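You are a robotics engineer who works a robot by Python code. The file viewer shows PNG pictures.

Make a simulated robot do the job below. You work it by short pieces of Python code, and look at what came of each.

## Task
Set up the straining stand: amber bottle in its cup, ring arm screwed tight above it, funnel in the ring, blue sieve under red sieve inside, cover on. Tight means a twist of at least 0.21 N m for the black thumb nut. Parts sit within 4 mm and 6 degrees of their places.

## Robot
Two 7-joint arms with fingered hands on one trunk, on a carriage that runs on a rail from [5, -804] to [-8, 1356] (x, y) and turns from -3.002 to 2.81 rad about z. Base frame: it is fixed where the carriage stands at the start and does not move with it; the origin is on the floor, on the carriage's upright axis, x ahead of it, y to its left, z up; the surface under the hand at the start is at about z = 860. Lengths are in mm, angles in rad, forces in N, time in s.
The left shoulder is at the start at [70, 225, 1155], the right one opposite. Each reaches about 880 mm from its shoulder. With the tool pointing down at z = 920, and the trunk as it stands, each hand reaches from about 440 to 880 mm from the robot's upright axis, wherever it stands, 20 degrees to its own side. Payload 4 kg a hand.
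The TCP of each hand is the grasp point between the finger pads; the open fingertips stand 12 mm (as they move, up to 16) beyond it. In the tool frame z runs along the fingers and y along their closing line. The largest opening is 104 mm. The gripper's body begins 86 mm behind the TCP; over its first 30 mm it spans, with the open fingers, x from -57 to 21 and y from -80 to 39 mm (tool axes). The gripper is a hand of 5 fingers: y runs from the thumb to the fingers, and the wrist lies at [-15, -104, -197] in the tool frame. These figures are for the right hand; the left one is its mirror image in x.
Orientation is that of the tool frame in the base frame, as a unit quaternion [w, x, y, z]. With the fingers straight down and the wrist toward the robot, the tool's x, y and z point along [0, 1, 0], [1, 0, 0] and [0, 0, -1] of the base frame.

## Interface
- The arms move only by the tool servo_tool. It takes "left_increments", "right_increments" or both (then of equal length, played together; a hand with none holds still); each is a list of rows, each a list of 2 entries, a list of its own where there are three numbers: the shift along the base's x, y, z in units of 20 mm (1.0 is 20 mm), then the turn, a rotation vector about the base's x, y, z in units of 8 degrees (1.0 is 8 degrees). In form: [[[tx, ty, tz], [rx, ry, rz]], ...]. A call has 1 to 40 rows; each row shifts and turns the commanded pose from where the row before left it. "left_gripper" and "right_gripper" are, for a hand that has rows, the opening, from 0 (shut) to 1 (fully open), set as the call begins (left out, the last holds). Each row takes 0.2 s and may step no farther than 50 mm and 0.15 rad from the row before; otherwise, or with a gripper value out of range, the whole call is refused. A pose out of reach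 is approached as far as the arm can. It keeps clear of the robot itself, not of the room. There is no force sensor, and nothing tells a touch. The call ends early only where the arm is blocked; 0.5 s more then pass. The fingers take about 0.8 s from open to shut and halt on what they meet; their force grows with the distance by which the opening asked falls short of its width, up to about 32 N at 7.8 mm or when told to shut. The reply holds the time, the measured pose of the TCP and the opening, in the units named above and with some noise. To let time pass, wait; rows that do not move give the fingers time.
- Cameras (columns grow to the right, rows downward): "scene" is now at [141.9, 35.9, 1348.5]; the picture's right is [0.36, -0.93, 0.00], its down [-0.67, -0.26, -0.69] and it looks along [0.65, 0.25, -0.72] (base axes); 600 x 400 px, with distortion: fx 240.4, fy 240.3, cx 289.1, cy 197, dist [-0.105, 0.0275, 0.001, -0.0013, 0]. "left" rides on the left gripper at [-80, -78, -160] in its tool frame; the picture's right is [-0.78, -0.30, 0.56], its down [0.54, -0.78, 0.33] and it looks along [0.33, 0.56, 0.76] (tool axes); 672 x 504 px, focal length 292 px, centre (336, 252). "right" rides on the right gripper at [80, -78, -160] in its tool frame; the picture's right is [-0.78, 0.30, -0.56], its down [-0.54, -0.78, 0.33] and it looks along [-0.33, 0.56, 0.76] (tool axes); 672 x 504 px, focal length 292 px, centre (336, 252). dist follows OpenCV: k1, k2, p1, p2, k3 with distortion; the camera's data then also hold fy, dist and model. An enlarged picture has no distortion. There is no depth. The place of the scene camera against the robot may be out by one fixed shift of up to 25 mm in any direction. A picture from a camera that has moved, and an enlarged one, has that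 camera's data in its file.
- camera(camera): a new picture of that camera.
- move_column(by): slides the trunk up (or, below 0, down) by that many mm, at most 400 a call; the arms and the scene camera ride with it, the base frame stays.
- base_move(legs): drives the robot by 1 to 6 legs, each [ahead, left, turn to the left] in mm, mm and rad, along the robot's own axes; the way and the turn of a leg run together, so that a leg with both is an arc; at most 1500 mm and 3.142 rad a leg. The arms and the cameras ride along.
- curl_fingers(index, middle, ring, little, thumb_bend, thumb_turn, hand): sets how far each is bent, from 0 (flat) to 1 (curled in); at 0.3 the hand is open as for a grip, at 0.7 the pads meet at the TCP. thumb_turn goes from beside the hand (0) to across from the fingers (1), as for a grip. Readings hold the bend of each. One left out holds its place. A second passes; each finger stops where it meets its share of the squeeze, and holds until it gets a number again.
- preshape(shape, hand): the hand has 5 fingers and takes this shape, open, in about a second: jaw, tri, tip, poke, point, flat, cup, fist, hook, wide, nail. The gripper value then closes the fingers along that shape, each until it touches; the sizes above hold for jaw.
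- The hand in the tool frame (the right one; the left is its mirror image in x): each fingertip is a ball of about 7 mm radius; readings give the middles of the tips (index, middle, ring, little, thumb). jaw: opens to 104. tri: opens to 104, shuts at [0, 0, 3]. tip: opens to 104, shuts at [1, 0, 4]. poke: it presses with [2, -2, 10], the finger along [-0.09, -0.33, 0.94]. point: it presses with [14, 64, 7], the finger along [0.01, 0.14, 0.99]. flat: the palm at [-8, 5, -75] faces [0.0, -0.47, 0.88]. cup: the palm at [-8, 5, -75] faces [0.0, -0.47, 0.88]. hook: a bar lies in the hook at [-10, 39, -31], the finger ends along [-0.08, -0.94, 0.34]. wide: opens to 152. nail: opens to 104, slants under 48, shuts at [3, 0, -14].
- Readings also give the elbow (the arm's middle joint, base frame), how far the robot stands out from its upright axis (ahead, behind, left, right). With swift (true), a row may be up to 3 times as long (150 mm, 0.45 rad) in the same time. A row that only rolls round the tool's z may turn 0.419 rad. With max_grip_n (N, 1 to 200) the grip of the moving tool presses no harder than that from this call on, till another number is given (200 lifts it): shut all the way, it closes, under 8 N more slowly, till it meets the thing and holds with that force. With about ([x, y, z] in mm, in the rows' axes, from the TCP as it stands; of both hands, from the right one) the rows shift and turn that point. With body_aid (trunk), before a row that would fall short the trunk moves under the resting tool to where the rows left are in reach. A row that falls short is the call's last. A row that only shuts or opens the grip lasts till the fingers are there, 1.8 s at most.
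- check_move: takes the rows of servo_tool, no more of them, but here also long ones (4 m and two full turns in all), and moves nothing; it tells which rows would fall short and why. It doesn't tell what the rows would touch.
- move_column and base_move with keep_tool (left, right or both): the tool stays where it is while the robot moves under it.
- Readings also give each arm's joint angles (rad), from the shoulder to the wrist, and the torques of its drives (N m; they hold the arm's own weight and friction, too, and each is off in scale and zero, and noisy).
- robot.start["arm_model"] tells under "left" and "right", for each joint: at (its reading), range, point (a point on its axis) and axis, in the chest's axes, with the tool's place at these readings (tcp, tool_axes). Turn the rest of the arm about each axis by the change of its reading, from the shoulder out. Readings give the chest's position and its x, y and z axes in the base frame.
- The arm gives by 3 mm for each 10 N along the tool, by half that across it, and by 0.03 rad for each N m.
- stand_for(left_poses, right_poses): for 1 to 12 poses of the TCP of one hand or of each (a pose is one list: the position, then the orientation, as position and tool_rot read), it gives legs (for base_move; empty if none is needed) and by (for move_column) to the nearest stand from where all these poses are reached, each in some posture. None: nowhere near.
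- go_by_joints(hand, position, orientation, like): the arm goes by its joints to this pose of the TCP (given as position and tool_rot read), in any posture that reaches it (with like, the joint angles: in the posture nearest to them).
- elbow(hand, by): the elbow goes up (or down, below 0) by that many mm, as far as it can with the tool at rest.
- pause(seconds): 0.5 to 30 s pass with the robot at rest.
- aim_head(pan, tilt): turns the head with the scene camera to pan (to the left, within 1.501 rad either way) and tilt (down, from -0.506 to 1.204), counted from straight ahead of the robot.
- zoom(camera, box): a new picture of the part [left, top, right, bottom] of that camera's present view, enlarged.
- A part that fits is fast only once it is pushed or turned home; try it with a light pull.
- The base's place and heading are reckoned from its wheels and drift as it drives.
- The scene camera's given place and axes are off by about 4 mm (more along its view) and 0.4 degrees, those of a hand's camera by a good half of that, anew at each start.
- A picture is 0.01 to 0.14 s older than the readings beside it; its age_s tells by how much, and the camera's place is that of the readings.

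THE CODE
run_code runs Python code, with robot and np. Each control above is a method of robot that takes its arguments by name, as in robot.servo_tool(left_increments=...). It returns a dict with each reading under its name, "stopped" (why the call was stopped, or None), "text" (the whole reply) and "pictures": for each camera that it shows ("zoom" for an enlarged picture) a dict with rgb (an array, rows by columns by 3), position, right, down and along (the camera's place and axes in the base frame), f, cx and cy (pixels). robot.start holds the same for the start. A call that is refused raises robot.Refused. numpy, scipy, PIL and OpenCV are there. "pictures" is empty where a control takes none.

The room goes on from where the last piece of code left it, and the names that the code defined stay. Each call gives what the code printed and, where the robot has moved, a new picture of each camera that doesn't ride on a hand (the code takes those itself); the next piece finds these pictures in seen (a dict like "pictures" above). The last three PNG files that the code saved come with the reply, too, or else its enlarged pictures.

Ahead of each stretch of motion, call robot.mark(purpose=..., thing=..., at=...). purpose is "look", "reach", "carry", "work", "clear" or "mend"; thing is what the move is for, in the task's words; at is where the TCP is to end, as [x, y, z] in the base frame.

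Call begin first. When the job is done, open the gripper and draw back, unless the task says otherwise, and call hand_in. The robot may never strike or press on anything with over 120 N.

Request:
begin()

```text
The code runs in /workdir/runs/start0.
clock: 0.0
left_position: [410.2, 410.4, 1150.2]
left_tool_rot: [0.001, 0.707, 0.707, 0.0]
left_grip_width: 103.6
left_shape: jaw
left_bend: [0.3, 0.3, 0.3, 0.3, 0.3, 0.97]
left_fingertips: [[-6.2, 57.2, 3.4], [11.0, 59.0, 3.8], [27.9, 60.4, -0.3], [43.0, 57.2, -18.3], [0.7, -59.1, 2.3]]
left_joint angles: [0.311, 1.545, 0.389, 2.094, 1.578, -1.628, 0.515]
left_joint torques: [5.79, 11.83, 5.38, -0.13, -0.51, 0.78, 0.24]
left_elbow: [90.9, 566.8, 1159.4]
right_position: [626.4, -0.7, 1193.8]
right_tool_rot: [0.0, 0.707, 0.707, 0.001]
right_grip_width: 103.6
right_shape: jaw
right_bend: [0.3, 0.3, 0.3, 0.3, 0.3, 0.97]
right_fingertips: [[6.4, 57.9, 3.1], [-10.9, 59.1, 4.2], [-28.2, 59.1, 0.6], [-42.7, 57.5, -18.7], [0.5, -58.4, 1.5]]
right_joint angles: [1.923, 0.227, -1.368, 1.304, -1.881, 1.621, -2.103]
right_joint torques: [18.4, 0.19, 6.45, -2.26, -0.94, -0.31, -0.04]
right_elbow: [383.2, -280.7, 1275.8]
trunk travel left (down, up): [-650.0, 290.0]
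robot x, y, heading: [0.3, -3.2, 0.003]
stands out: [701.0, 228.0, 1577.0, 1024.0]
chest position: [-0.6, 0.3, 1154.2]
chest axes: [[1.0, 0.0, 0.0], [0.0, 1.0, 0.0], [0.0, 0.0, 1.0]]
head pan, tilt: [0.372, 0.805]
at 0 s; pictures: scene
```

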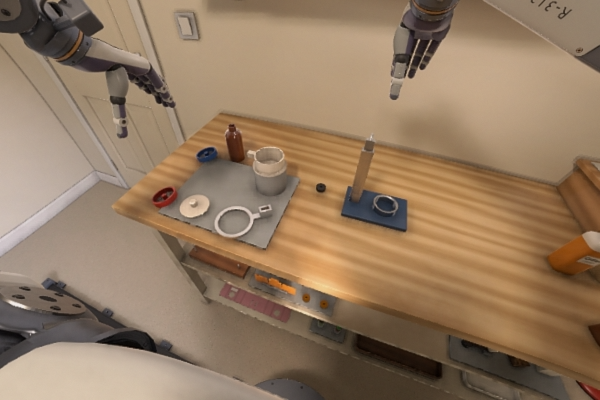

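```python
import numpy as np, cv2, json
from PIL import Image
S=robot.start
print(S.keys())
print({k:v for k,v in S['pictures']['scene'].items() if k!='rgb'})
print(json.dumps(S['arm_model'],default=lambda o:o.tolist())[:4000])
Z={}
def zoom(name,box,cam='scene'):
    r=robot.zoom(camera=cam,box=box)
    p=r['pictures']['zoom']
    Z[name]=p
    Image.fromarray(p['rgb']).save(name+'.png')
    print(name,p['rgb'].shape,{k:v for k,v in p.items() if k!='rgb'})
    return p
zoom('a',[140,110,310,255])
zoom('b',[300,120,420,240])
```

```text
dict_keys(['stopped', 'text', 'clock', 'left_position', 'left_tool_rot', 'left_grip_width', 'left_shape', 'left_bend', 'left_fingertips', 'left_joint angles', 'left_joint torques', 'left_elbow', 'right_position', 'right_tool_rot', 'right_grip_width', 'right_shape', 'right_bend', 'right_fingertips', 'right_joint angles', 'right_joint torques', 'right_elbow', 'trunk travel left (down, up)', 'robot x, y, heading', 'stands out', 'chest position', 'chest axes', 'head pan, tilt', 'pictures', 'arm_model'])
{'position': array([ 141.9,   35.9, 1348.5]), 'right': array([ 0.3637, -0.9315,  0.    ]), 'down': array([-0.6715, -0.2622, -0.693 ]), 'along': array([ 0.6456,  0.2521, -0.7209]), 'f': 240.4, 'cx': 289.1, 'cy': 197.0, 'fy': 240.3, 'dist': array([-0.105 ,  0.0275,  0.001 , -0.0013,  0.    ]), 'model': 'radial', 'age_s': 0.083}
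{"left": {"at": [0.31015, 1.54514, 0.38903, 2.09405, 1.57708, -1.62892, 0.51417], "range": [[-1.15192, 2.96706], [-0.40143, 2.56563], [-2.56563, 2.56563], [0.03491, 2.51327], [-2.86234, 2.86234], [-2.00713, 2.00713], [-3.00197, 3.00197]], "point": [[70.0, 155.0, 0.0], [70.0, 225.0, 0.0], [70.8, 327.0, -2.5], [87.9, 565.1, 4.6], [163.2, 532.2, 68.9], [306.6, 425.3, 192.9], [339.7, 425.3, 148.9]], "axis": [[0.0, -1.0, 0.0], [0.9523, 0.0, 0.3053], [-0.0078, -0.9997, 0.0244], [0.6435, -0.0237, -0.765], [-0.6591, 0.4911, -0.5696], [-0.3932, -0.8706, -0.2957], [-0.6017, 0.0005, 0.7987]], "slides": [false, false, false, false, false, false, false], "tcp": [411.0, 410.2, -4.4], "tool_axes": [[0.0005, 1.0, -0.0003], [1.0, -0.0005, -0.0001], [-0.0001, -0.0003, -1.0]]}, "right": {"at": [1.92318, 0.22637, -1.36781, 1.30324, -1.88181, 1.62089, -2.10225], "range": [[-1.15192, 2.96706], [-0.40143, 2.56563], [-2.56563, 2.56563], [0.03491, 2.51327], [-2.86234, 2.86234], [-2.00713, 2.00713], [-3.00197, 3.00197]], "point": [[70.0, -155.0, 0.0], [70.0, -225.0, 0.0], [163.3, -247.9, 34.3], [383.7, -282.2, 119.7], [438.9, -203.4, 160.0], [520.2, -16.0, 235.0], [553.3, -16.0, 191.1]], "axis": [[0.0, -1.0, 0.0], [0.3452, 0.0, -0.9385], [0.9146, -0.2244, 0.3363], [-0.3805, -0.1965, 0.9037], [0.3737, 0.8612, 0.3446], [-0.6889, 0.5065, -0.5186], [0.6016, 0.0005, -0.7988]], "slides": [false, false, false, false, false, false, false], "tcp": [624.6, -0.9, 37.7], "tool_axes": [[-0.0006, 1.0, 0.0001], [1.0, 0.0006, -0.0002], [-0.0002, 0.0001, -1.0]]}}
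a (396, 600, 3) {'position': array([ 141.9,   35.9, 1348.5]), 'right': array([ 0.3637, -0.9315,  0.    ]), 'down': array([-0.6715, -0.2622, -0.693 ]), 'along': array([ 0.6456,  0.2521, -0.7209]), 'f': 625.3, 'cx': 476.1, 'cy': 238.5, 'age_s': 0.083}
b (396, 600, 3) {'position': array([ 141.9,   35.9, 1348.5]), 'right': array([ 0.3637, -0.9315,  0.    ]), 'down': array([-0.6715, -0.2622, -0.693 ]), 'along': array([ 0.6456,  0.2521, -0.7209]), 'f': 760.8, 'cx': 66.0, 'cy': 255.1, 'age_s': 0.083}
at 0 s; pictures: a.png, b.png
```

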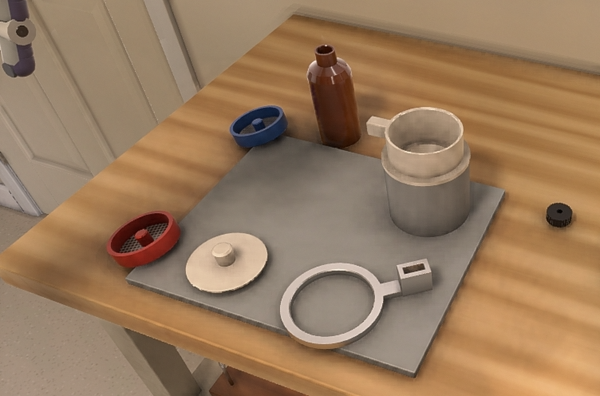

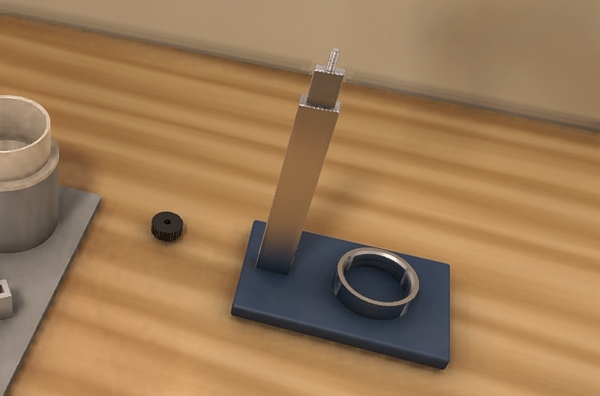

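```python
zoom('c',[215,135,315,202])
zoom('d',[195,185,295,252])
zoom('e',[140,170,240,237])
```

```text
c (396, 600, 3) {'position': array([ 141.9,   35.9, 1348.5]), 'right': array([ 0.3637, -0.9315,  0.    ]), 'down': array([-0.6715, -0.2622, -0.693 ]), 'along': array([ 0.6456,  0.2521, -0.7209]), 'f': 1397.1, 'cx': 442.5, 'cy': 366.5, 'age_s': 0.083}
d (396, 600, 3) {'position': array([ 141.9,   35.9, 1348.5]), 'right': array([ 0.3637, -0.9315,  0.    ]), 'down': array([-0.6715, -0.2622, -0.693 ]), 'along': array([ 0.6456,  0.2521, -0.7209]), 'f': 1393.3, 'cx': 560.6, 'cy': 70.9, 'age_s': 0.083}
e (396, 600, 3) {'position': array([ 141.9,   35.9, 1348.5]), 'right': array([ 0.3637, -0.9315,  0.    ]), 'down': array([-0.6715, -0.2622, -0.693 ]), 'along': array([ 0.6456,  0.2521, -0.7209]), 'f': 1363.6, 'cx': 879.3, 'cy': 159.9, 'age_s': 0.083}
at 0 s; pictures: c.png, d.png, e.png
```

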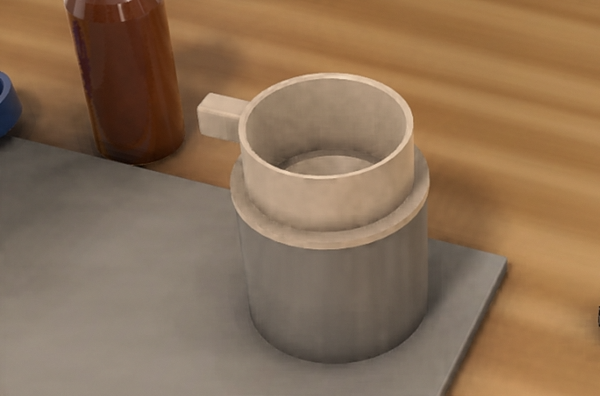

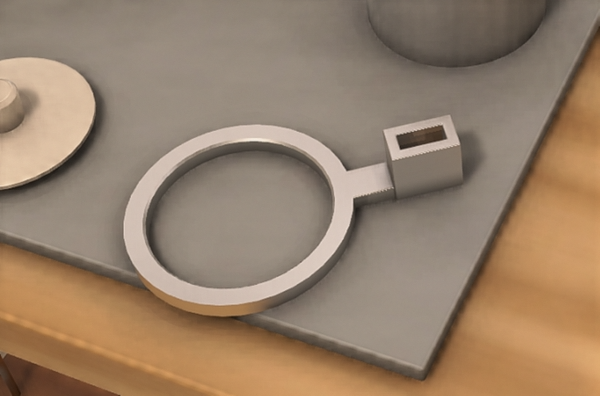

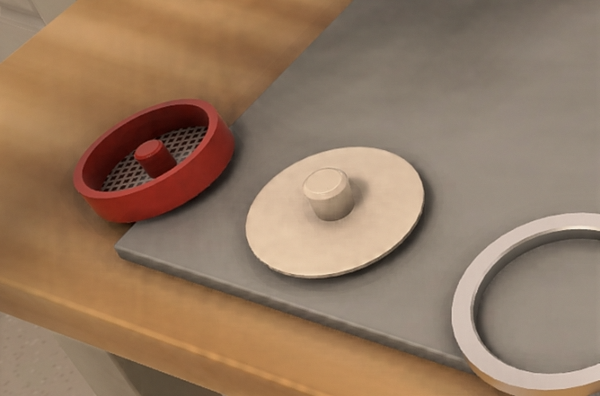

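```python
zoom('f',[180,115,280,182])
zoom('g',[315,120,415,187])
zoom('h',[310,170,410,237])
```

```text
f (396, 600, 3) {'position': array([ 141.9,   35.9, 1348.5]), 'right': array([ 0.3637, -0.9315,  0.    ]), 'down': array([-0.6715, -0.2622, -0.693 ]), 'along': array([ 0.6456,  0.2521, -0.7209]), 'f': 1361.8, 'cx': 644.7, 'cy': 480.8, 'age_s': 0.083}
g (396, 600, 3) {'position': array([ 141.9,   35.9, 1348.5]), 'right': array([ 0.3637, -0.9315,  0.    ]), 'down': array([-0.6715, -0.2622, -0.693 ]), 'along': array([ 0.6456,  0.2521, -0.7209]), 'f': 1352.9, 'cx': -142.8, 'cy': 452.1, 'age_s': 0.083}
h (396, 600, 3) {'position': array([ 141.9,   35.9, 1348.5]), 'right': array([ 0.3637, -0.9315,  0.    ]), 'down': array([-0.6715, -0.2622, -0.693 ]), 'along': array([ 0.6456,  0.2521, -0.7209]), 'f': 1376.5, 'cx': -117.1, 'cy': 159.8, 'age_s': 0.083}
at 0 s; pictures: f.png, g.png, h.png
```

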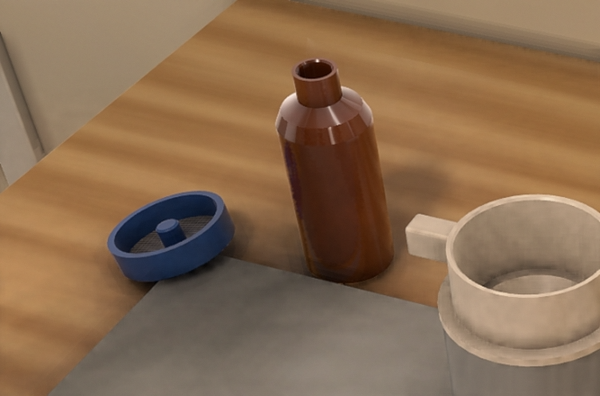

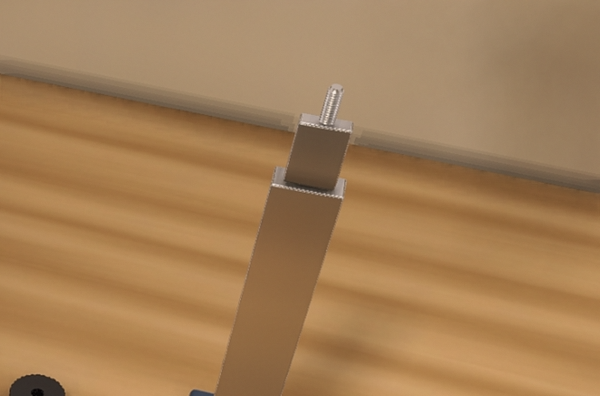

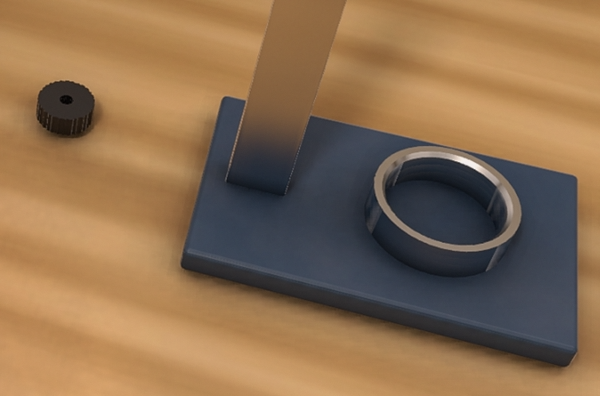

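```python
def cam(name,c):
    r=robot.camera(camera=c)
    p=r['pictures'][c]
    Z[name]=p
    Image.fromarray(p['rgb']).save(name+'.png')
    print(name,p['rgb'].shape,{k:v for k,v in p.items() if k!='rgb'})
    return p
cam('L0','left');cam('R0','right')
```

```text
L0 (504, 672, 3) {'position': array([ 334.7,  330. , 1309.8]), 'right': array([-0.297 , -0.7768, -0.5553]), 'down': array([-0.7767,  0.5348, -0.3327]), 'along': array([ 0.5554,  0.3325, -0.7622]), 'f': 291.7, 'cx': 336.0, 'cy': 252.0, 'age_s': 0.101}
R0 (504, 672, 3) {'position': array([ 547.1,   79.3, 1353.5]), 'right': array([ 0.2978, -0.7761,  0.5558]), 'down': array([-0.777 , -0.5353, -0.3312]), 'along': array([ 0.5546, -0.3333, -0.7624]), 'f': 291.7, 'cx': 336.0, 'cy': 252.0, 'age_s': 0.075}
at 0 s; pictures: L0.png, R0.png
```

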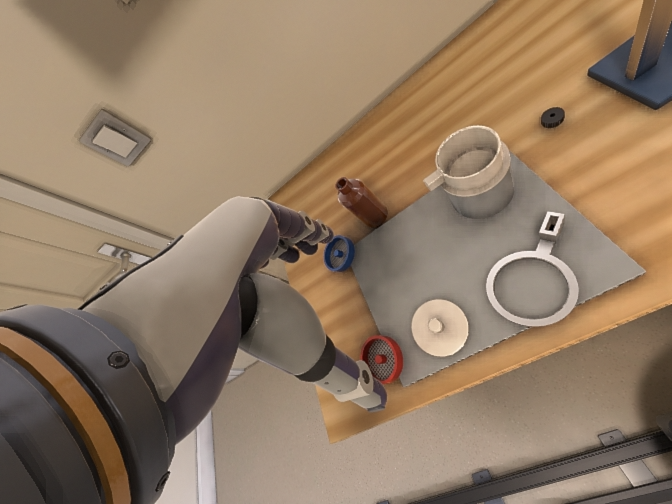

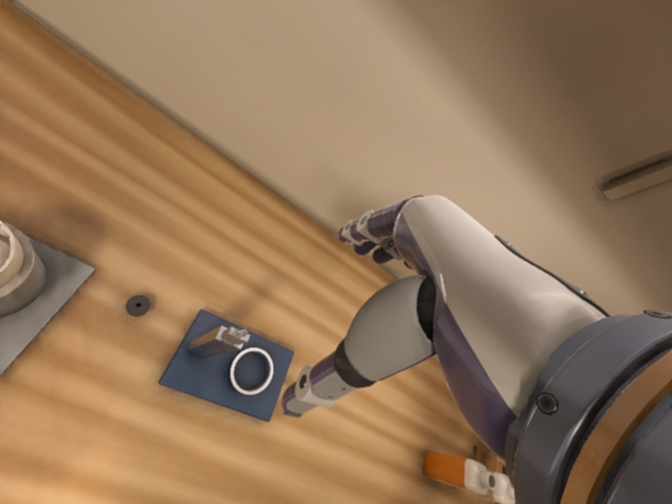

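```python
zoom('La',[405,115,545,220],'left')
zoom('Lb',[460,200,630,335],'left')
zoom('Lc',[345,285,485,390],'left')
```

```text
La (504, 672, 3) {'position': array([ 334.7,  330. , 1309.8]), 'right': array([-0.297 , -0.7768, -0.5553]), 'down': array([-0.7767,  0.5348, -0.3327]), 'along': array([ 0.5554,  0.3325, -0.7622]), 'f': 1400.4, 'cx': -331.2, 'cy': 657.6, 'age_s': 0.101}
Lb (504, 672, 3) {'position': array([ 334.7,  330. , 1309.8]), 'right': array([-0.297 , -0.7768, -0.5553]), 'down': array([-0.7767,  0.5348, -0.3327]), 'along': array([ 0.5554,  0.3325, -0.7622]), 'f': 1089.2, 'cx': -444.3, 'cy': 194.1, 'age_s': 0.101}
Lc (504, 672, 3) {'position': array([ 334.7,  330. , 1309.8]), 'right': array([-0.297 , -0.7768, -0.5553]), 'down': array([-0.7767,  0.5348, -0.3327]), 'along': array([ 0.5554,  0.3325, -0.7622]), 'f': 1400.4, 'cx': -43.2, 'cy': -158.4, 'age_s': 0.101}
at 0 s; pictures: La.png, Lb.png, Lc.png
```

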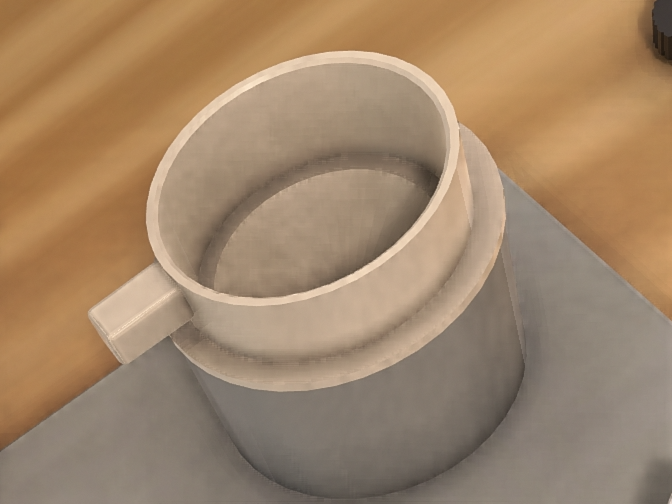

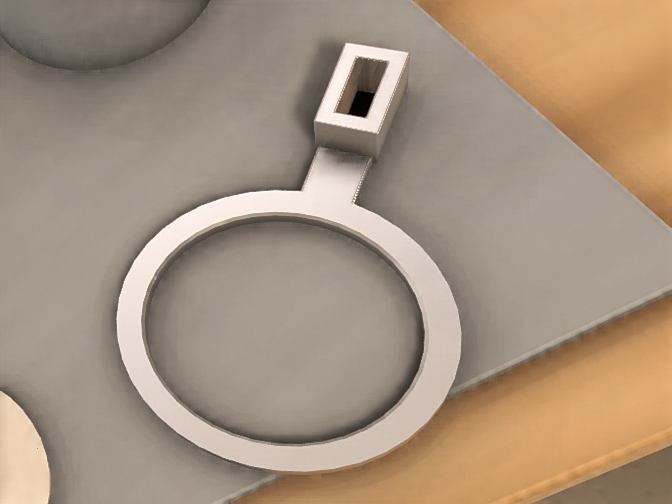

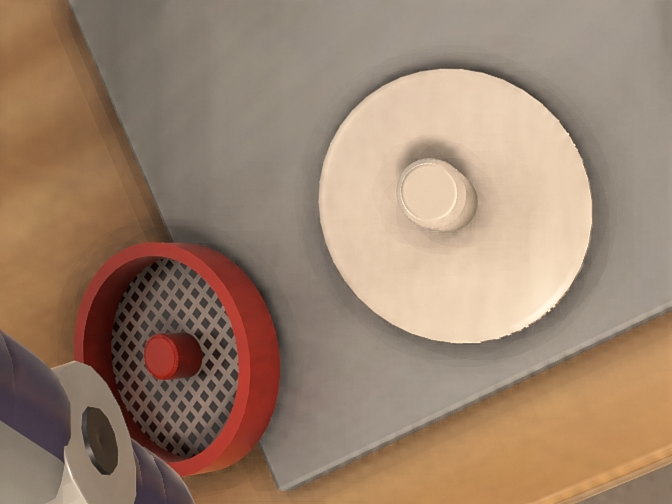

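```python
zoom('Ld',[290,170,430,275],'left')
zoom('Ra',[150,305,310,425],'right')
zoom('Le',[525,20,672,135],'left')
```

```text
Ld (504, 672, 3) {'position': array([ 334.7,  330. , 1309.8]), 'right': array([-0.297 , -0.7768, -0.5553]), 'down': array([-0.7767,  0.5348, -0.3327]), 'along': array([ 0.5554,  0.3325, -0.7622]), 'f': 1400.4, 'cx': 220.8, 'cy': 393.6, 'age_s': 0.101}
Ra (504, 672, 3) {'position': array([ 547.1,   79.3, 1353.5]), 'right': array([ 0.2978, -0.7761,  0.5558]), 'down': array([-0.777 , -0.5353, -0.3312]), 'along': array([ 0.5546, -0.3333, -0.7624]), 'f': 1225.3, 'cx': 781.2, 'cy': -222.6, 'age_s': 0.075}
Le (504, 672, 3) {'position': array([ 334.7,  330. , 1309.8]), 'right': array([-0.297 , -0.7768, -0.5553]), 'down': array([-0.7767,  0.5348, -0.3327]), 'along': array([ 0.5554,  0.3325, -0.7622]), 'f': 1278.6, 'cx': -800.6, 'cy': 1016.8, 'age_s': 0.101}
at 0 s; pictures: Ld.png, Ra.png, Le.png
```

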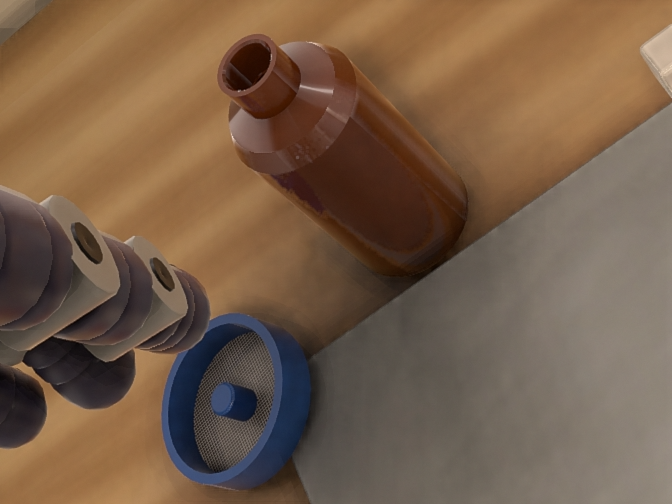

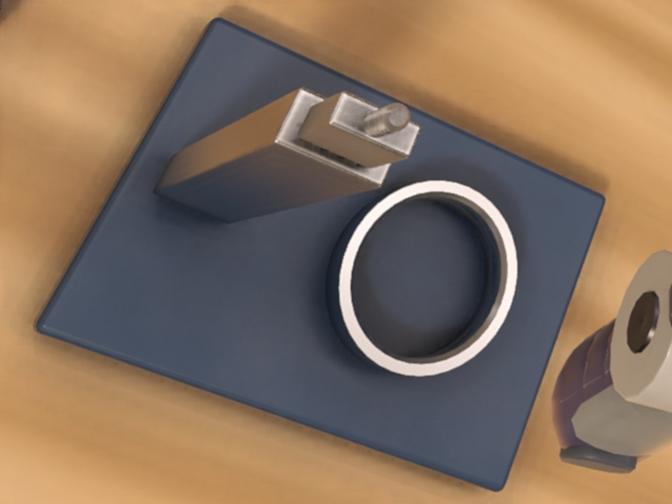

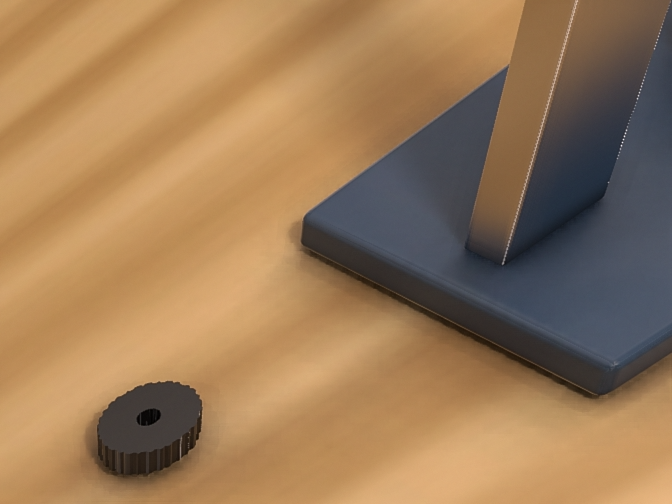

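```python
from scipy.optimize import least_squares
from scipy.spatial.transform import Rotation as Rot
np.set_printoptions(precision=2,suppress=True,linewidth=150)
zoom('Rb',[90,270,202,354],'right')
OFF=np.zeros(3)
def isscene(p): return p.get('_scene',False)
for k in 'abcdefgh': Z[k]['_scene']=True
def cpos(p): return np.array(p['position'])+(OFF if isscene(p) else 0)
def ray(p,u,v):
    if isinstance(p,str): p=Z[p]
    d=np.array(p['along'])+np.array(p['right'])*(u-p['cx'])/p['f']+np.array(p['down'])*(v-p['cy'])/p['f']
    return cpos(p),d/np.linalg.norm(d)
def proj(p,X):
    if isinstance(p,str): p=Z[p]
    X=np.asarray(X,float)-cpos(p)
    z=X@np.array(p['along'])
    return np.stack([p['cx']+p['f']*(X@np.array(p['right']))/z,p['cy']+p['f']*(X@np.array(p['down']))/z],-1)
def onz(p,u,v,z):
    o,d=ray(p,u,v); return o+d*(z-o[2])/d[2]
def tri(obs):
    A=np.zeros((3,3));b=np.zeros(3);rs=[]
    for n,u,v in obs:
        o,d=ray(n,u,v);M=np.eye(3)-np.outer(d,d);A+=M;b+=M@o;rs.append((o,M))
    X=np.linalg.solve(A,b)
    return X,np.array([np.linalg.norm(M@(X-o)) for o,M in rs])
print(tri([('Le',613,366),('Ra',39,326)]))
print(tri([('Le',303,217),('Ra',216,19)]))
print(tri([('Le',613,366),('Ra',39,326),('h',183,252)]))
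print(tri([('Le',303,217),('Ra',216,19),('h',223,98)]))
```

```text
Rb (504, 672, 3) {'position': array([ 547.1,   79.3, 1353.5]), 'right': array([ 0.3 , -0.78,  0.56]), 'down': array([-0.78, -0.54, -0.33]), 'along': array([ 0.55, -0.33, -0.76]), 'f': 1750.4, 'cx': 1476.0, 'cy': -108.0, 'age_s': 0.075}
(array([558.33,  40.72, 874.1 ]), array([1.46, 1.46]))
(array([665.49,  44.48, 872.5 ]), array([1.62, 1.62]))
(array([555.56,  47.67, 883.01]), array([0.71, 7.29, 7.38]))
(array([660.38,  51.47, 882.32]), array([0.79, 7.41, 7.27]))
at 0 s; pictures: Rb.png
```

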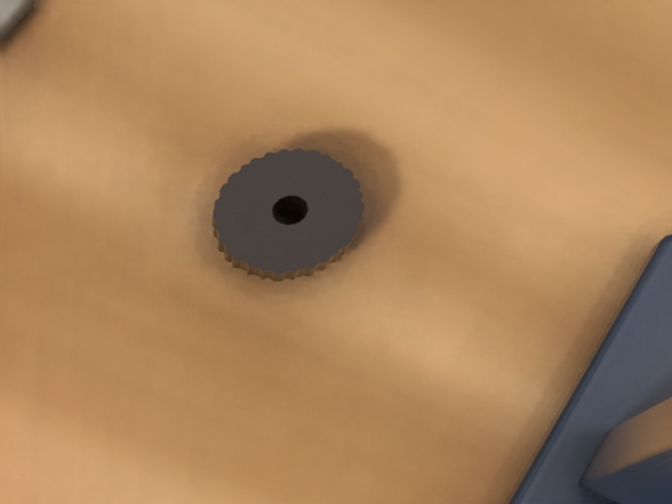

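```python
PTS={
'nut':[('Le',148,416),('h',66.5,99),('Rb',290,210)],
'bNL':[('Le',613,366),('Ra',39,326),('h',183,252)],
'bFL':[('Le',303,217),('Ra',216,19),('h',223,98)],
'bNR':[('Ra',501,489),('h',575,350)],
'bFR':[('Ra',604,198),('h',577,177)],
'stud':[('Ra',398,115),('g',337,87)],
'cup':[('Ra',428,278),('h',448,198)],
'shNL':[('Ra',275,142),('g',272,184)],
'shNR':[('Ra',381,184),('g',344,197)],
'tNL':[('Ra',329,123),('g',299,123)],
'tNR':[('Ra',409,156),('g',351,131)],
'postNL':[('Le',504,264),('Ra',157,192),('h',226,181)],
'postNR':[('Le',607,196),('Ra',230,222),('h',286,196)],
'slot':[('Lb',363,86),('d',421,136)],
'blkA':[('Lb',345,43),('d',450,115)],
'blkB':[('Lb',409,52),('d',461,145)],
'blkC':[('Lb',378,133),('d',391,160)],
'blkD':[('Lb',314,120),('d',384,129)],
'ringc':[('Lb',288,328),('d',240,214)],
'cover':[('Lc',428,191),('e',326,182)],
'red':[('Lc',161,356),('e',148,150)],
'blue':[('Ld',224,399),('f',168,226)],
'bottle':[('Ld',247,66),('f',315,70)],
'funnel':[('La',303,178),('c',326,125)],
'matNL':[('Lc',281,488),('e',116,247)],
}
camof=lambda n: 'S' if n in 'abcdefgh' else n[0]
def fit(PTS):
    names=list(PTS)
    X0=np.array([tri(PTS[n])[0] for n in names])
    def res(x):
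        c=x[:18].reshape(3,6);X=x[18:].reshape(-1,3);r=[]
        for i,k in enumerate('SLR'):
            r+=list(c[i,:3]/(15 if k=='S' else 2))+list(c[i,3:]/np.radians(0.3 if k=='S' else 0.2))
        for n,Xi in zip(names,X):
            for pn,u,v in PTS[n]:
                p=Z[pn];i='SLR'.index(camof(pn))
                Rm=Rot.from_rotvec(c[i,3:]).as_matrix()
                Y=Rm.T@(Xi-p['position']-c[i,:3])
                z=Y@p['along']
                r+=[(p['cx']+p['f']*(Y@p['right'])/z-u)/1.5,(p['cy']+p['f']*(Y@p['down'])/z-v)/1.5]
        return np.array(r)
    s=least_squares(res,np.r_[np.zeros(18),X0.ravel()],loss='soft_l1',x_scale=np.r_[np.tile([1,1,1,.002,.002,.002],3),np.ones(X0.size)])
    c=s.x[:18].reshape(3,6)
    print(c[:,:3],np.degrees(c[:,3:]))
    print(np.abs(s.fun[18:]).round(1))
    return c,dict(zip(names,s.x[18:].reshape(-1,3)))
C,P=fit(PTS)
for k,v in P.items(): print(k,v)
```

```text
[[ -6.41 -15.19   0.35]
 [ -0.66  -0.63   1.07]
 [  0.79   0.86  -1.08]] [[-0.06 -0.02  0.06]
 [ 0.06  0.06 -0.07]
 [-0.07 -0.1  -0.02]]
[0.  0.1 1.1 0.3 0.3 0.2 0.1 0.6 0.  0.1 0.6 1.  0.5 0.4 0.2 0.6 0.3 0.4 0.5 0.1 0.6 0.1 0.1 0.  0.1 0.  0.  0.  0.  0.  0.7 0.2 1.  0.  0.  0.  0.
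 0.  0.2 0.1 0.4 0.  0.2 0.1 0.4 0.  0.4 0.1 0.9 0.  0.2 0.2 0.5 0.6 0.2 0.6 0.5 0.4 0.6 1.  1.2 0.4 0.  0.  0.  0.  0.  0.1 0.1 0.1 0.  0.  0.  0.
 0.  0.3 0.3 0.3 0.  0.2 0.2 0.2 0.  0.3 0.3 0.2 0.  0.1 0.2 0.1 0.1 0.5 0.8 0.3 0.  0.1 0.1 0.1 0.  0.1 0.1 0.2 0.  0.1 0.1 0.2 0.  0.  0.1 0. ]
nut [633.07 117.44 874.49]
bNL [558.79  39.99 872.55]
bFL [666.09  43.93 871.55]
bNR [ 564.18 -126.63  873.86]
bFR [ 671.4  -123.44  873.07]
stud [ 613.43   17.17 1082.15]
cup [614.49 -63.59 892.41]
shNL [ 605.66   30.63 1040.88]
shNR [ 607.45    3.49 1040.64]
tNL [ 609.     26.67 1067.24]
tNR [ 610.09    7.47 1067.64]
postNL [606.75  30.74 873.77]
postNR [606.98   3.71 874.04]
slot [483.88 221.51 894.52]
blkA [500.9  215.72 892.72]
blkB [487.22 204.2  892.27]
blkC [467.73 227.88 893.72]
blkD [482.38 238.86 893.3 ]
ringc [430.12 283.62 874.7 ]
cover [440.64 413.16 889.34]
red [435.62 516.75 876.8 ]
blue [643.49 516.12 881.63]
bottle [680.94 420.75 981.02]
funnel [589.68 253.91 975.22]
matNL [388.85 501.47 862.11]
at 0 s; pictures: none, as the robot has not moved
```

```python
import copy
RAW=copy.deepcopy(Z)
for n,p in Z.items():
    i='SLR'.index(camof(n))
    Rm=Rot.from_rotvec(C[i,3:]).as_matrix()
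    p['position']=RAW[n]['position']+C[i,:3]
    for k in('right','down','along'): p[k]=Rm@RAW[n][k]
from scipy.ndimage import map_coordinates, gaussian_filter
def basis(n):
    n=np.array(n,float);n/=np.linalg.norm(n)
    a=np.array([1,0,0.])-n*n[0];a/=np.linalg.norm(a);return a,np.cross(n,a),n
def circ(c,r,n=(0,0,1),N=90,a0=0,a1=360):
    a,b,_=basis(n);t=np.radians(np.linspace(a0,a1,N))
    return np.array(c)+r*(np.cos(t)[:,None]*a+np.sin(t)[:,None]*b)
def overlay(name,curves,out=None,scale=2,crop=None):
    p=Z[name] if isinstance(name,str) else name
    im=cv2.resize(p['rgb'],None,fx=scale,fy=scale,interpolation=cv2.INTER_CUBIC)
    cols=[(0,255,0),(0,255,255),(255,0,255),(255,255,0),(255,0,0),(0,128,255)]
    for i,cv in enumerate(curves):
        uv=(proj(p,np.atleast_2d(cv))+0.5)*scale-0.5
        if len(uv)==1: cv2.drawMarker(im,tuple(int(round(a)) for a in uv[0]),cols[i%6],cv2.MARKER_CROSS,12,1)
        else: cv2.polylines(im,[np.round(uv*16).astype(np.int32)],False,cols[i%6],1,cv2.LINE_AA,4)
    if crop is not None: im=im[int(crop[1]*scale):int(crop[3]*scale),int(crop[0]*scale):int(crop[2]*scale)]
    Image.fromarray(im).save((out or 'ov_'+name)+'.png')
def fitcircle(obs,c0,r0,tilt=False,n0=(0,0,1),fixz=None,fixr=None):
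    # obs: {pic:[(u,v),...]} points on the circle's image
    def unpack(x):
        c=x[:3].copy();r=x[3]
        if fixz is not None:c[2]=fixz
        if fixr is not None:r=fixr
        n=np.array([x[4],x[5],1]) if tilt else np.array(n0,float)
        return c,r,n/np.linalg.norm(n)
    def res(x):
        c,r,n=unpack(x);out=[]
        for pn,pts in obs.items():
            for u,v in pts:
                o,d=ray(pn,u,v);X=o+d*((c-o)@n)/(d@n)
                out.append(np.linalg.norm(X-c)-r)
        return np.array(out)
    s=least_squares(res,np.r_[c0,r0,n0[0]/n0[2],n0[1]/n0[2]],loss='soft_l1',f_scale=0.5)
    c,r,n=unpack(s.x)
    print('c',c,'r %.2f'%r,'n',n.round(3),'tilt %.1f'%np.degrees(np.arccos(n[2])),'rms %.2f'%np.sqrt(np.mean(s.fun**2)))
    return c,r,n
print('ring outer');ro=fitcircle({'Lb':[(117,320),(288,471),(461,335),(270,190),(160,223),(430,255),(420,428),(160,420)],'d':[(123,229),(254,125),(353,203),(200,305),(160,160),(320,262),(320,142)]},P['ringc'],50,True)
print('ring inner');ri=fitcircle({'Lb':[(141,322),(288,447),(428,332),(277,212)],'d':[(144,226),(252,138),(337,203),(218,290)]},P['ringc'],40,True)
print('funnel rim outer');fo=fitcircle({'La':[(146,213),(345,51),(459,137),(258,305),(400,248),(230,89)],'c':[(238,127),(327,73),(413,125),(325,179)]},P['funnel'],40,True)
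print('cover');co=fitcircle({'Lc':[(319,200),(452,68),(592,212),(462,343)],'e':[(246,226),(364,147),(424,193),(310,277)]},[440,413,872],40,True)
print('red');re=fitcircle({'Lc':[(76,340),(148,242),(250,365),(225,285),(228,445),(95,278)],'e':[(74,181),(185,98),(218,119),(104,199),(170,176),(125,122)]},P['red'],35,True)
print('blue');bl=fitcircle({'Ld':[(162,415),(236,313),(283,380),(212,485),(262,452)],'f':[(108,243),(196,191),(225,209),(140,260),(190,243),(150,204)]},P['blue'],35,True)
print('cup');cu=fitcircle({'Ra':[(339,283),(440,181),(517,268),(415,376)],'h':[(374,184),(435,146),(521,213),(462,251)]},P['cup'],35,True)
overlay('Lc',[circ(*re),circ(*co)]);overlay('e',[circ(*re),circ(*co),circ(*ro)]);overlay('Ld',[circ(*bl)])
```

```text
ring outer
c [433.02 286.27 873.27] r 49.22 n [-0.01  0.03  1.  ] tilt 2.0 rms 0.63
ring inner
c [433.58 285.66 872.06] r 41.11 n [-0.01 -0.03  1.  ] tilt 1.7 rms 0.35
funnel rim outer
c [592.8  255.15 973.79] r 38.93 n [-0.   -0.01  1.  ] tilt 0.6 rms 0.29
cover
c [439.66 412.67 872.02] r 40.21 n [-0.02  0.    1.  ] tilt 1.0 rms 0.11
red
c [435.63 516.78 878.48] r 35.25 n [-0.02  0.24  0.97] tilt 14.1 rms 0.47
blue
c [645.19 518.09 881.28] r 35.22 n [-0.02  0.23  0.97] tilt 13.4 rms 0.40
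cup
c [615.56 -63.84 892.45] r 32.02 n [0. 0. 1.] tilt 0.1 rms 0.26
at 0 s; pictures: ov_Lc.png, ov_e.png, ov_Ld.png
```

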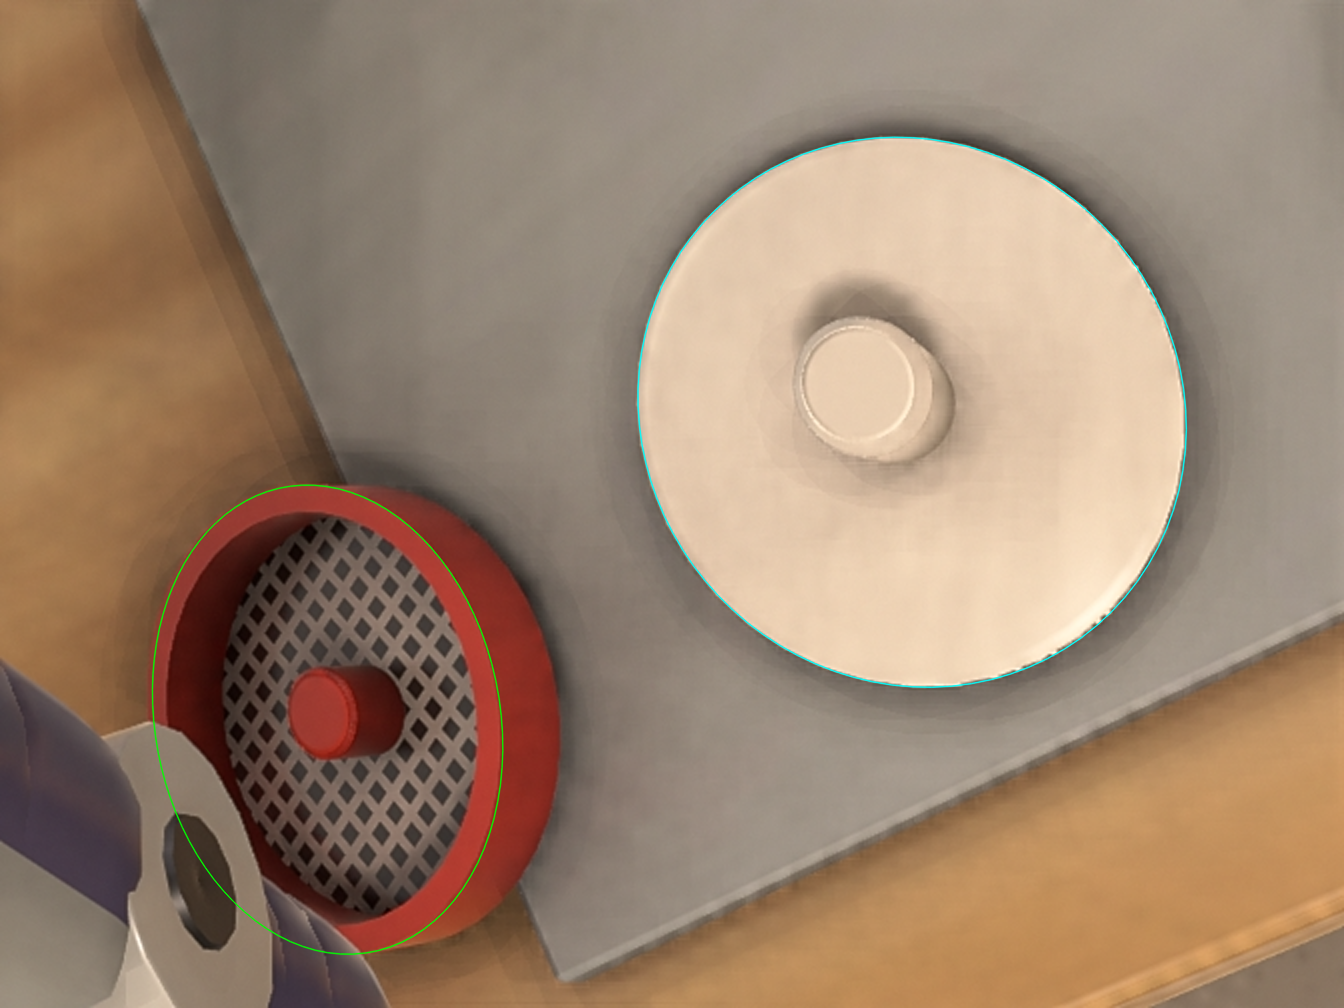

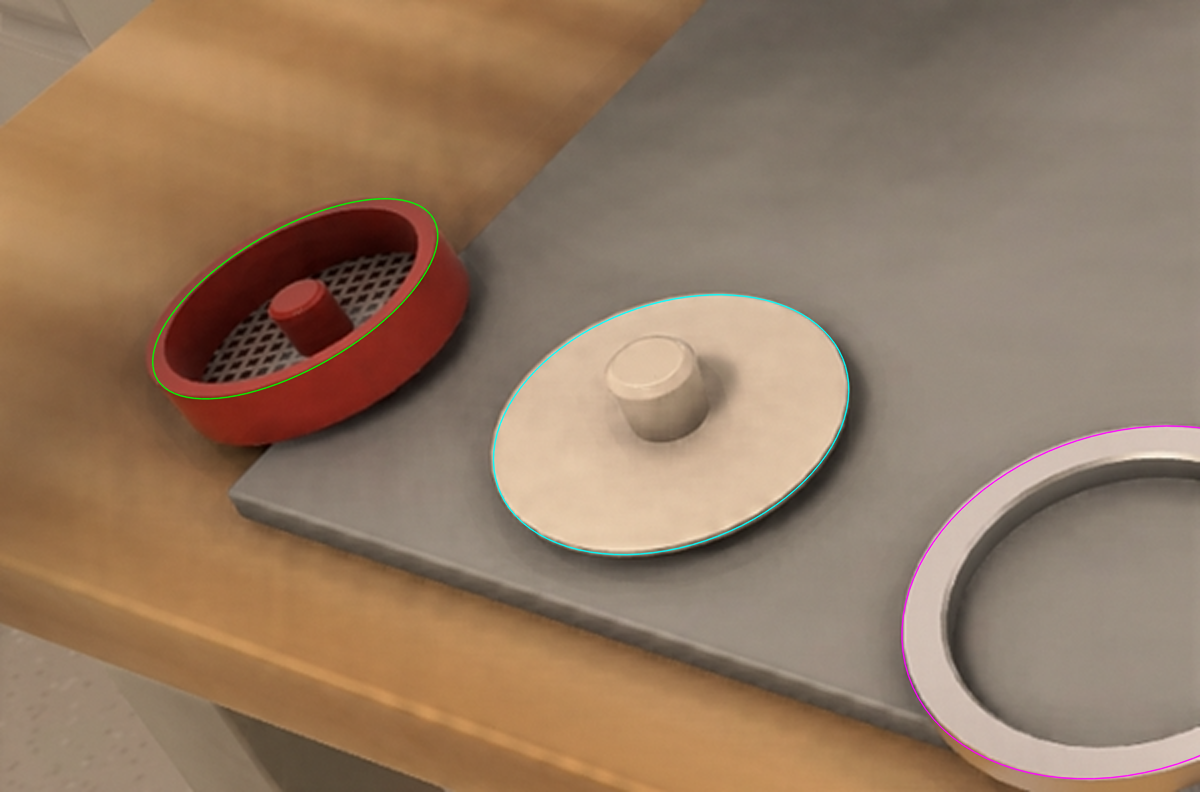

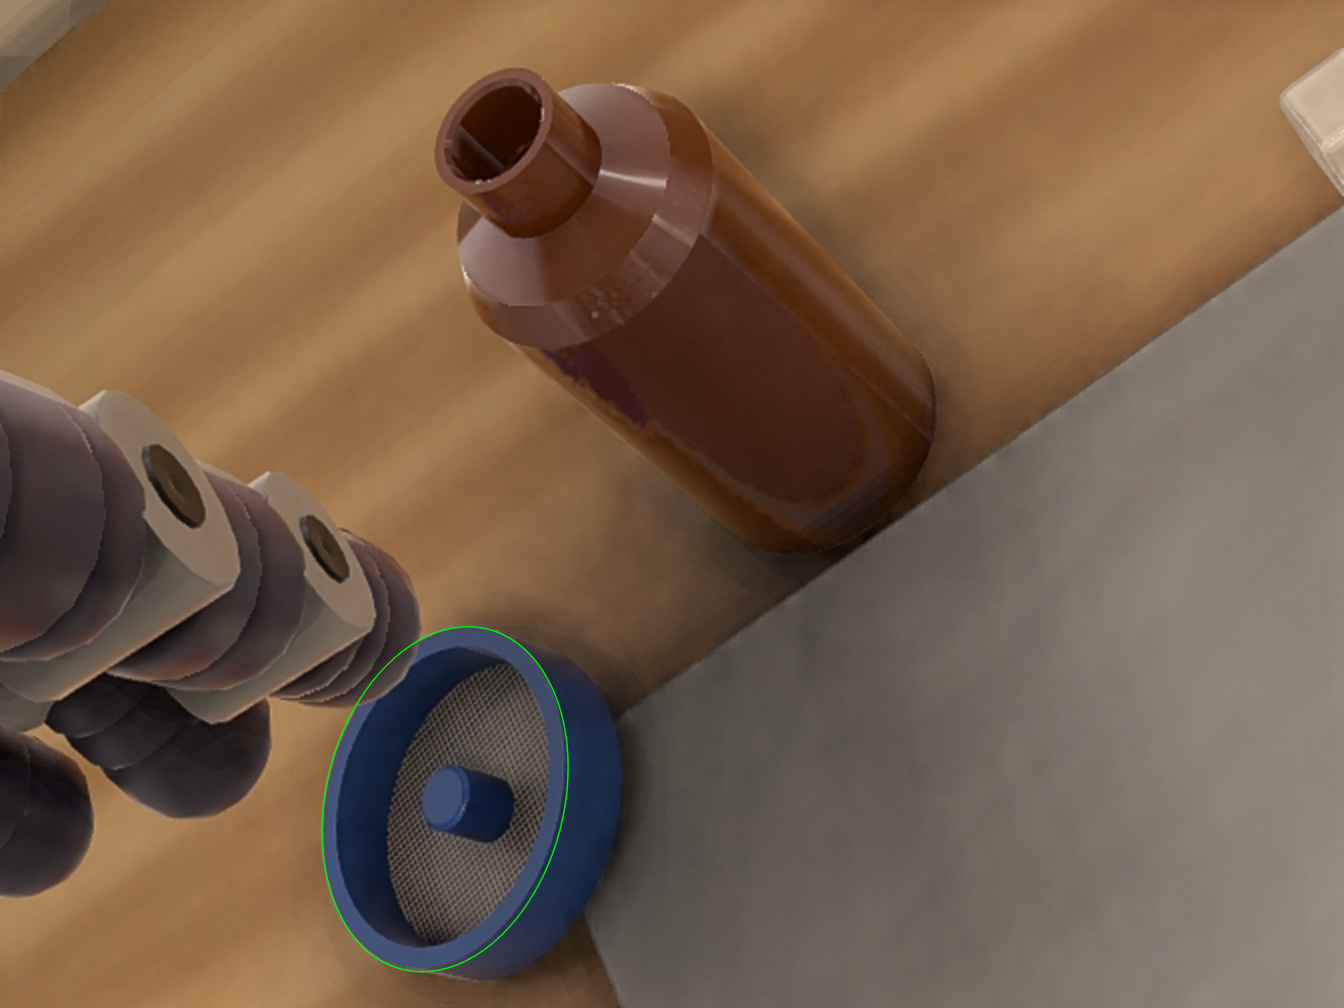

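```python
print('bottle top');bt=fitcircle({'Ld':[(217,77),(257,34),(277,57),(238,97)],'f':[(292,73),(317,58),(337,67),(312,82)]},P['bottle'],12)
print('bottle base');bb=fitcircle({'Ld':[(467,203),(445,256),(402,276),(380,274)],'f':[(393,252),(375,276),(345,284),(312,274)]},[681,421,860],25)
print('bottle shoulder');bs=fitcircle({'Ld':[(356,85),(349,117),(325,149),(296,169),(270,174)],'f':[(279,133),(297,144),(330,144),(357,136),(373,120)]},[681,421,950],25)
print('bottle neck base');bn=fitcircle({'Ld':[(300,76),(289,104),(262,118)],'f':[(298,99),(320,107),(341,94)]},[681,421,965],12)
print('cup inner');ci=fitcircle({'Ra':[(351,283),(437,193),(506,268),(417,364)],'h':[(383,185),(437,152),(512,211),(461,245)]},P['cup'],28)
print('nut');nu=fitcircle({'Rb':[(213,217),(297,149),(364,203),(280,273)],'Le':[(97,432),(165,381),(202,402),(135,453)],'h':[(38,96),(64,81),(95,103),(69,119)]},P['nut'],14)
print('flange');fl=fitcircle({'La':[(505,205),(480,270),(400,345),(290,382),(200,362),(485,148)],'c':[(231,185),(260,223),(331,243),(400,222),(429,180)]},[593,255,940],45)
print('holder base');hb=fitcircle({'La':[(525,360),(480,440),(350,497),(260,475)],'c':[(255,325),(290,353),(340,363),(395,348),(426,305)]},[593,255,865],45)
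print('fun inner');fi=fitcircle({'La':[(158,213),(345,63),(447,140),(258,296)],'c':[(245,127),(327,80),(406,125),(325,175)]},P['funnel'],36)
print('ledge');le=fitcircle({'La':[(200,275),(250,196),(350,152),(420,165)],'c':[(285,163),(331,150),(370,158)]},[593,255,935],36,fixr=fi[1])
for nm,o in {'handle end top near':[('La',107,335),('c',197,106)],'handle end top far':[('La',88,312),('c',211,93)],'handle end bot near':[('La',125,364),('c',201,134)],'matFR':[('c',507,258),('Rb',30,10)],'matNR':[('d',424,371),('L0',645,270)],'blk bot':[('Lb',375,157),('d',396,199)],'base bot':[('Le',602,396),('h',181,266)]}.items(): print(nm,tri(o))
for u,v in [(356,57),(388,61),(366,117),(335,112)]: print('slot',onz('Lb',u,v,893))
for u,v in [(345,43),(409,52),(378,133),(314,120)]: print('blk',onz('Lb',u,v,893))
for u,v in [(329,123),(409,156),(419,127),(341,92)]: print('tenon',onz('Ra',u,v,1067.4))
for u,v in [(275,142),(381,184),(301,89)]: print('shoulder',onz('Ra',u,v,1040.7))
for u,v in [(273,209),(308,210),(290,195),(290,224)]: print('nut hole',onz('Rb',u,v,nu[0][2]))
for u,v in [(398,191),(466,197)]: print('cover knob',onz('Lc',u,v,888))
for u,v in [(160,334),(163,380)]: print('red knob',onz('Lc',u,v,877))
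```

```text
bottle top
c [680.74 420.68 981.38] r 12.05 n [0. 0. 1.] tilt 0.0 rms 0.23
bottle base
c [680.11 420.64 860.07] r 25.23 n [0. 0. 1.] tilt 0.0 rms 0.22
bottle shoulder
c [681.76 420.97 951.67] r 26.45 n [0. 0. 1.] tilt 0.0 rms 0.31
bottle neck base
c [679.84 420.19 966.62] r 11.41 n [0. 0. 1.] tilt 0.0 rms 0.08
cup inner
c [615.32 -63.87 892.46] r 28.09 n [0. 0. 1.] tilt 0.0 rms 0.23
nut
c [633.27 117.12 873.63] r 14.08 n [0. 0. 1.] tilt 0.0 rms 0.32
flange
c [593.91 254.95 943.32] r 45.90 n [0. 0. 1.] tilt 0.0 rms 0.66
holder base
c [593.58 255.41 865.29] r 44.81 n [0. 0. 1.] tilt 0.0 rms 0.53
fun inner
c [592.27 255.05 973.24] r 35.78 n [0. 0. 1.] tilt 0.0 rms 0.42
ledge
c [593.44 254.4  931.38] r 35.78 n [0. 0. 1.] tilt 0.0 rms 0.86
handle end top near (array([585.5 , 316.31, 972.49]), array([0.48, 0.48]))
handle end top far (array([598.1 , 316.48, 970.75]), array([0.12, 0.12]))
handle end bot near (array([585.02, 316.29, 956.94]), array([0.28, 0.28]))
matFR (array([648.01, 185.1 , 870.42]), array([0.24, 0.24]))
matNR (array([395.96, 180.58, 862.69]), array([0.52, 0.52]))
blk bot (array([468.54, 227.73, 867.18]), array([1.03, 1.03]))
base bot (array([558.96,  39.8 , 861.06]), array([0.41, 0.41]))
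slot [494.44 216.48 893.  ]
slot [487.75 210.62 893.  ]
slot [474.69 226.9  893.  ]
slot [481.28 232.56 893.  ]
blk [500.71 215.84 893.  ]
blk [486.93 204.42 893.  ]
blk [468.08 227.62 893.  ]
blk [482.38 238.85 893.  ]
tenon [ 608.97   26.61 1067.4 ]
tenon [ 610.16    7.24 1067.4 ]
tenon [ 616.73    8.12 1067.4 ]
tenon [ 615.92   27.52 1067.4 ]
shoulder [ 605.69   30.59 1040.7 ]
shoulder [ 607.43    3.57 1040.7 ]
shoulder [ 618.8    31.33 1040.7 ]
nut hole [631.9  120.57 873.63]
nut hole [634.87 114.6  873.63]
nut hole [636.1  119.54 873.63]
nut hole [630.57 115.83 873.63]
cover knob [444.81 421.33 888.  ]
cover knob [434.63 404.57 888.  ]
red knob [441.97 514.05 877.  ]
red knob [428.95 518.88 877.  ]
at 0 s; pictures: none, as the robot has not moved
```

```python
AM=S['arm_model']
def q2R(q): return Rot.from_quat([q[1],q[2],q[3],q[0]]).as_matrix()
def R2q(R): q=Rot.from_matrix(R).as_quat(); return [q[3],q[0],q[1],q[2]]
def Rz(d): return Rot.from_euler('z',d,degrees=True).as_matrix()
R0=np.array([[0,1,0],[1,0,0],[0,0,-1.]])
def down(yaw,tx=0,ty=0):  # tool pointing down, closing line at yaw; tx,ty: tilts about the tool's x,y
    return Rz(yaw)@R0@Rot.from_rotvec(np.radians([tx,ty,0])).as_matrix()
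CH=np.array(S['chest position'])
def fk(h,q,ch=None):
    m=AM[h];R=np.eye(3);t=np.zeros(3);pts=[]
    for i in range(7):
        a=np.array(m['axis'][i]);a/=np.linalg.norm(a);p=np.array(m['point'][i])
        pts.append(R@p+t)
        Ri=Rot.from_rotvec(a*(q[i]-m['at'][i])).as_matrix()
        t=R@(p-Ri@p)+t;R=R@Ri
    c=CH if ch is None else ch
    return R@np.array(m['tcp'])+t+c,R@np.array(m['tool_axes']).T,np.array(pts)+c
def ik(h,p,R,q0,ch=None,w=0.02):
    rg=np.array(AM[h]['range']);mid=rg.mean(1);half=(rg[:,1]-rg[:,0])/2
    def res(q):
        pp,RR,_=fk(h,q,ch)
        return np.r_[(pp-p),200*Rot.from_matrix(RR@R.T).as_rotvec(),w*20*((q-mid)/half)**3,w*5*(q-q0)]
    s=least_squares(res,np.clip(q0,rg[:,0]+.03,rg[:,1]-.03),bounds=(rg[:,0]+.02,rg[:,1]-.02),max_nfev=60)
    return s.x,np.linalg.norm(s.fun[:6])
qL=np.array(S['left_joint angles']);qR=np.array(S['right_joint angles'])
def sweep(h,p,q0,yaws):
    q=q0.copy()
    for y in yaws:
        q,e=ik(h,np.array(p,float),down(y),q)
        print(h,p,y,'err %.1f'%e,q,'elbow',fk(h,q)[2][3].round())
        if e>10:break
sweep('left',[484,221,885],qL,range(0,-200,-30))
sweep('left',[484,221,885],qL,range(0,100,30))
sweep('left',[613,17,1075],qL,range(0,-200,-30))
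sweep('left',[613,17,1075],qL,range(0,150,30))
sweep('right',[613,17,1075],qR,range(0,-150,-30))
sweep('right',[613,17,1075],qR,range(0,200,30))
```

```text
left [484, 221, 885] 0 err 0.0 [ 1.12  1.09 -1.32  2.26  0.72 -1.32  1.21] elbow [ 228.  518. 1084.]
left [484, 221, 885] -30 err 0.0 [ 1.04  1.19 -1.2   2.17  1.04 -0.99  0.51] elbow [ 197.  534. 1087.]
left [484, 221, 885] -60 err 0.0 [ 1.    1.16 -1.11  1.99  1.54 -0.97 -0.33] elbow [ 203.  530. 1079.]
left [484, 221, 885] -90 err 0.0 [ 1.03  1.03 -1.08  1.78  1.83 -1.25 -0.97] elbow [ 236.  508. 1065.]
left [484, 221, 885] -120 err 0.0 [ 1.23  0.91 -1.29  1.59  2.   -1.5  -1.47] elbow [ 282.  482. 1084.]
left [484, 221, 885] -150 err 0.0 [ 1.44  0.77 -1.58  1.46  2.09 -1.69 -1.92] elbow [ 325.  448. 1120.]
left [484, 221, 885] -180 err 0.0 [ 1.59  0.64 -1.81  1.43  2.07 -1.81 -2.35] elbow [ 354.  413. 1154.]
left [484, 221, 885] 0 err 0.0 [ 1.12  1.09 -1.32  2.26  0.72 -1.32  1.21] elbow [ 228.  518. 1084.]
left [484, 221, 885] 30 err 0.0 [ 1.4   0.92 -1.63  2.23  0.75 -1.66  1.84] elbow [ 286.  485. 1115.]
left [484, 221, 885] 60 err 0.0 [ 1.7   0.71 -1.96  2.09  1.09 -1.76  2.44] elbow [ 339.  432. 1181.]
left [484, 221, 885] 90 err 0.0 [ 1.81  0.55 -2.1   1.89  1.47 -1.75  2.86] elbow [ 362.  388. 1216.]
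left [613, 17, 1075] 0 err 59.8 [-1.13  2.55  1.33  1.82  1.28 -1.08  1.34] elbow [ 336.  400. 1274.]
left [613, 17, 1075] 0 err 59.8 [-1.13  2.55  1.33  1.82  1.28 -1.08  1.34] elbow [ 336.  400. 1274.]
right [613, 17, 1075] 0 err 0.0 [ 1.94  0.26 -1.72  1.51 -1.83  1.34 -1.84] elbow [ 381. -292. 1273.]
right [613, 17, 1075] -30 err 0.0 [ 2.04  0.07 -1.87  1.35 -1.69  1.54 -1.39] elbow [ 375. -231. 1304.]
right [613, 17, 1075] -60 err 0.0 [ 2.05 -0.12 -1.98  1.06 -1.49  1.76 -1.08] elbow [ 371. -166. 1301.]
right [613, 17, 1075] -90 err 0.0 [ 1.98 -0.33 -2.14  0.6  -1.26  1.99 -0.87] elbow [ 364.  -98. 1268.]
right [613, 17, 1075] -120 err 26.9 [ 2.02 -0.38 -2.53  0.52 -0.68  1.99 -0.49] elbow [ 356.  -87. 1276.]
right [613, 17, 1075] 0 err 0.0 [ 1.94  0.26 -1.72  1.51 -1.83  1.34 -1.84] elbow [ 381. -292. 1273.]
right [613, 17, 1075] 30 err 0.0 [ 1.93  0.37 -1.73  1.51 -1.63  1.05 -2.44] elbow [ 374. -328. 1267.]
right [613, 17, 1075] 60 err 24.6 [ 1.73  0.41 -1.46  1.48 -1.57  1.1  -2.98] elbow [ 384. -343. 1207.]
at 0 s; pictures: none, as the robot has not moved
```

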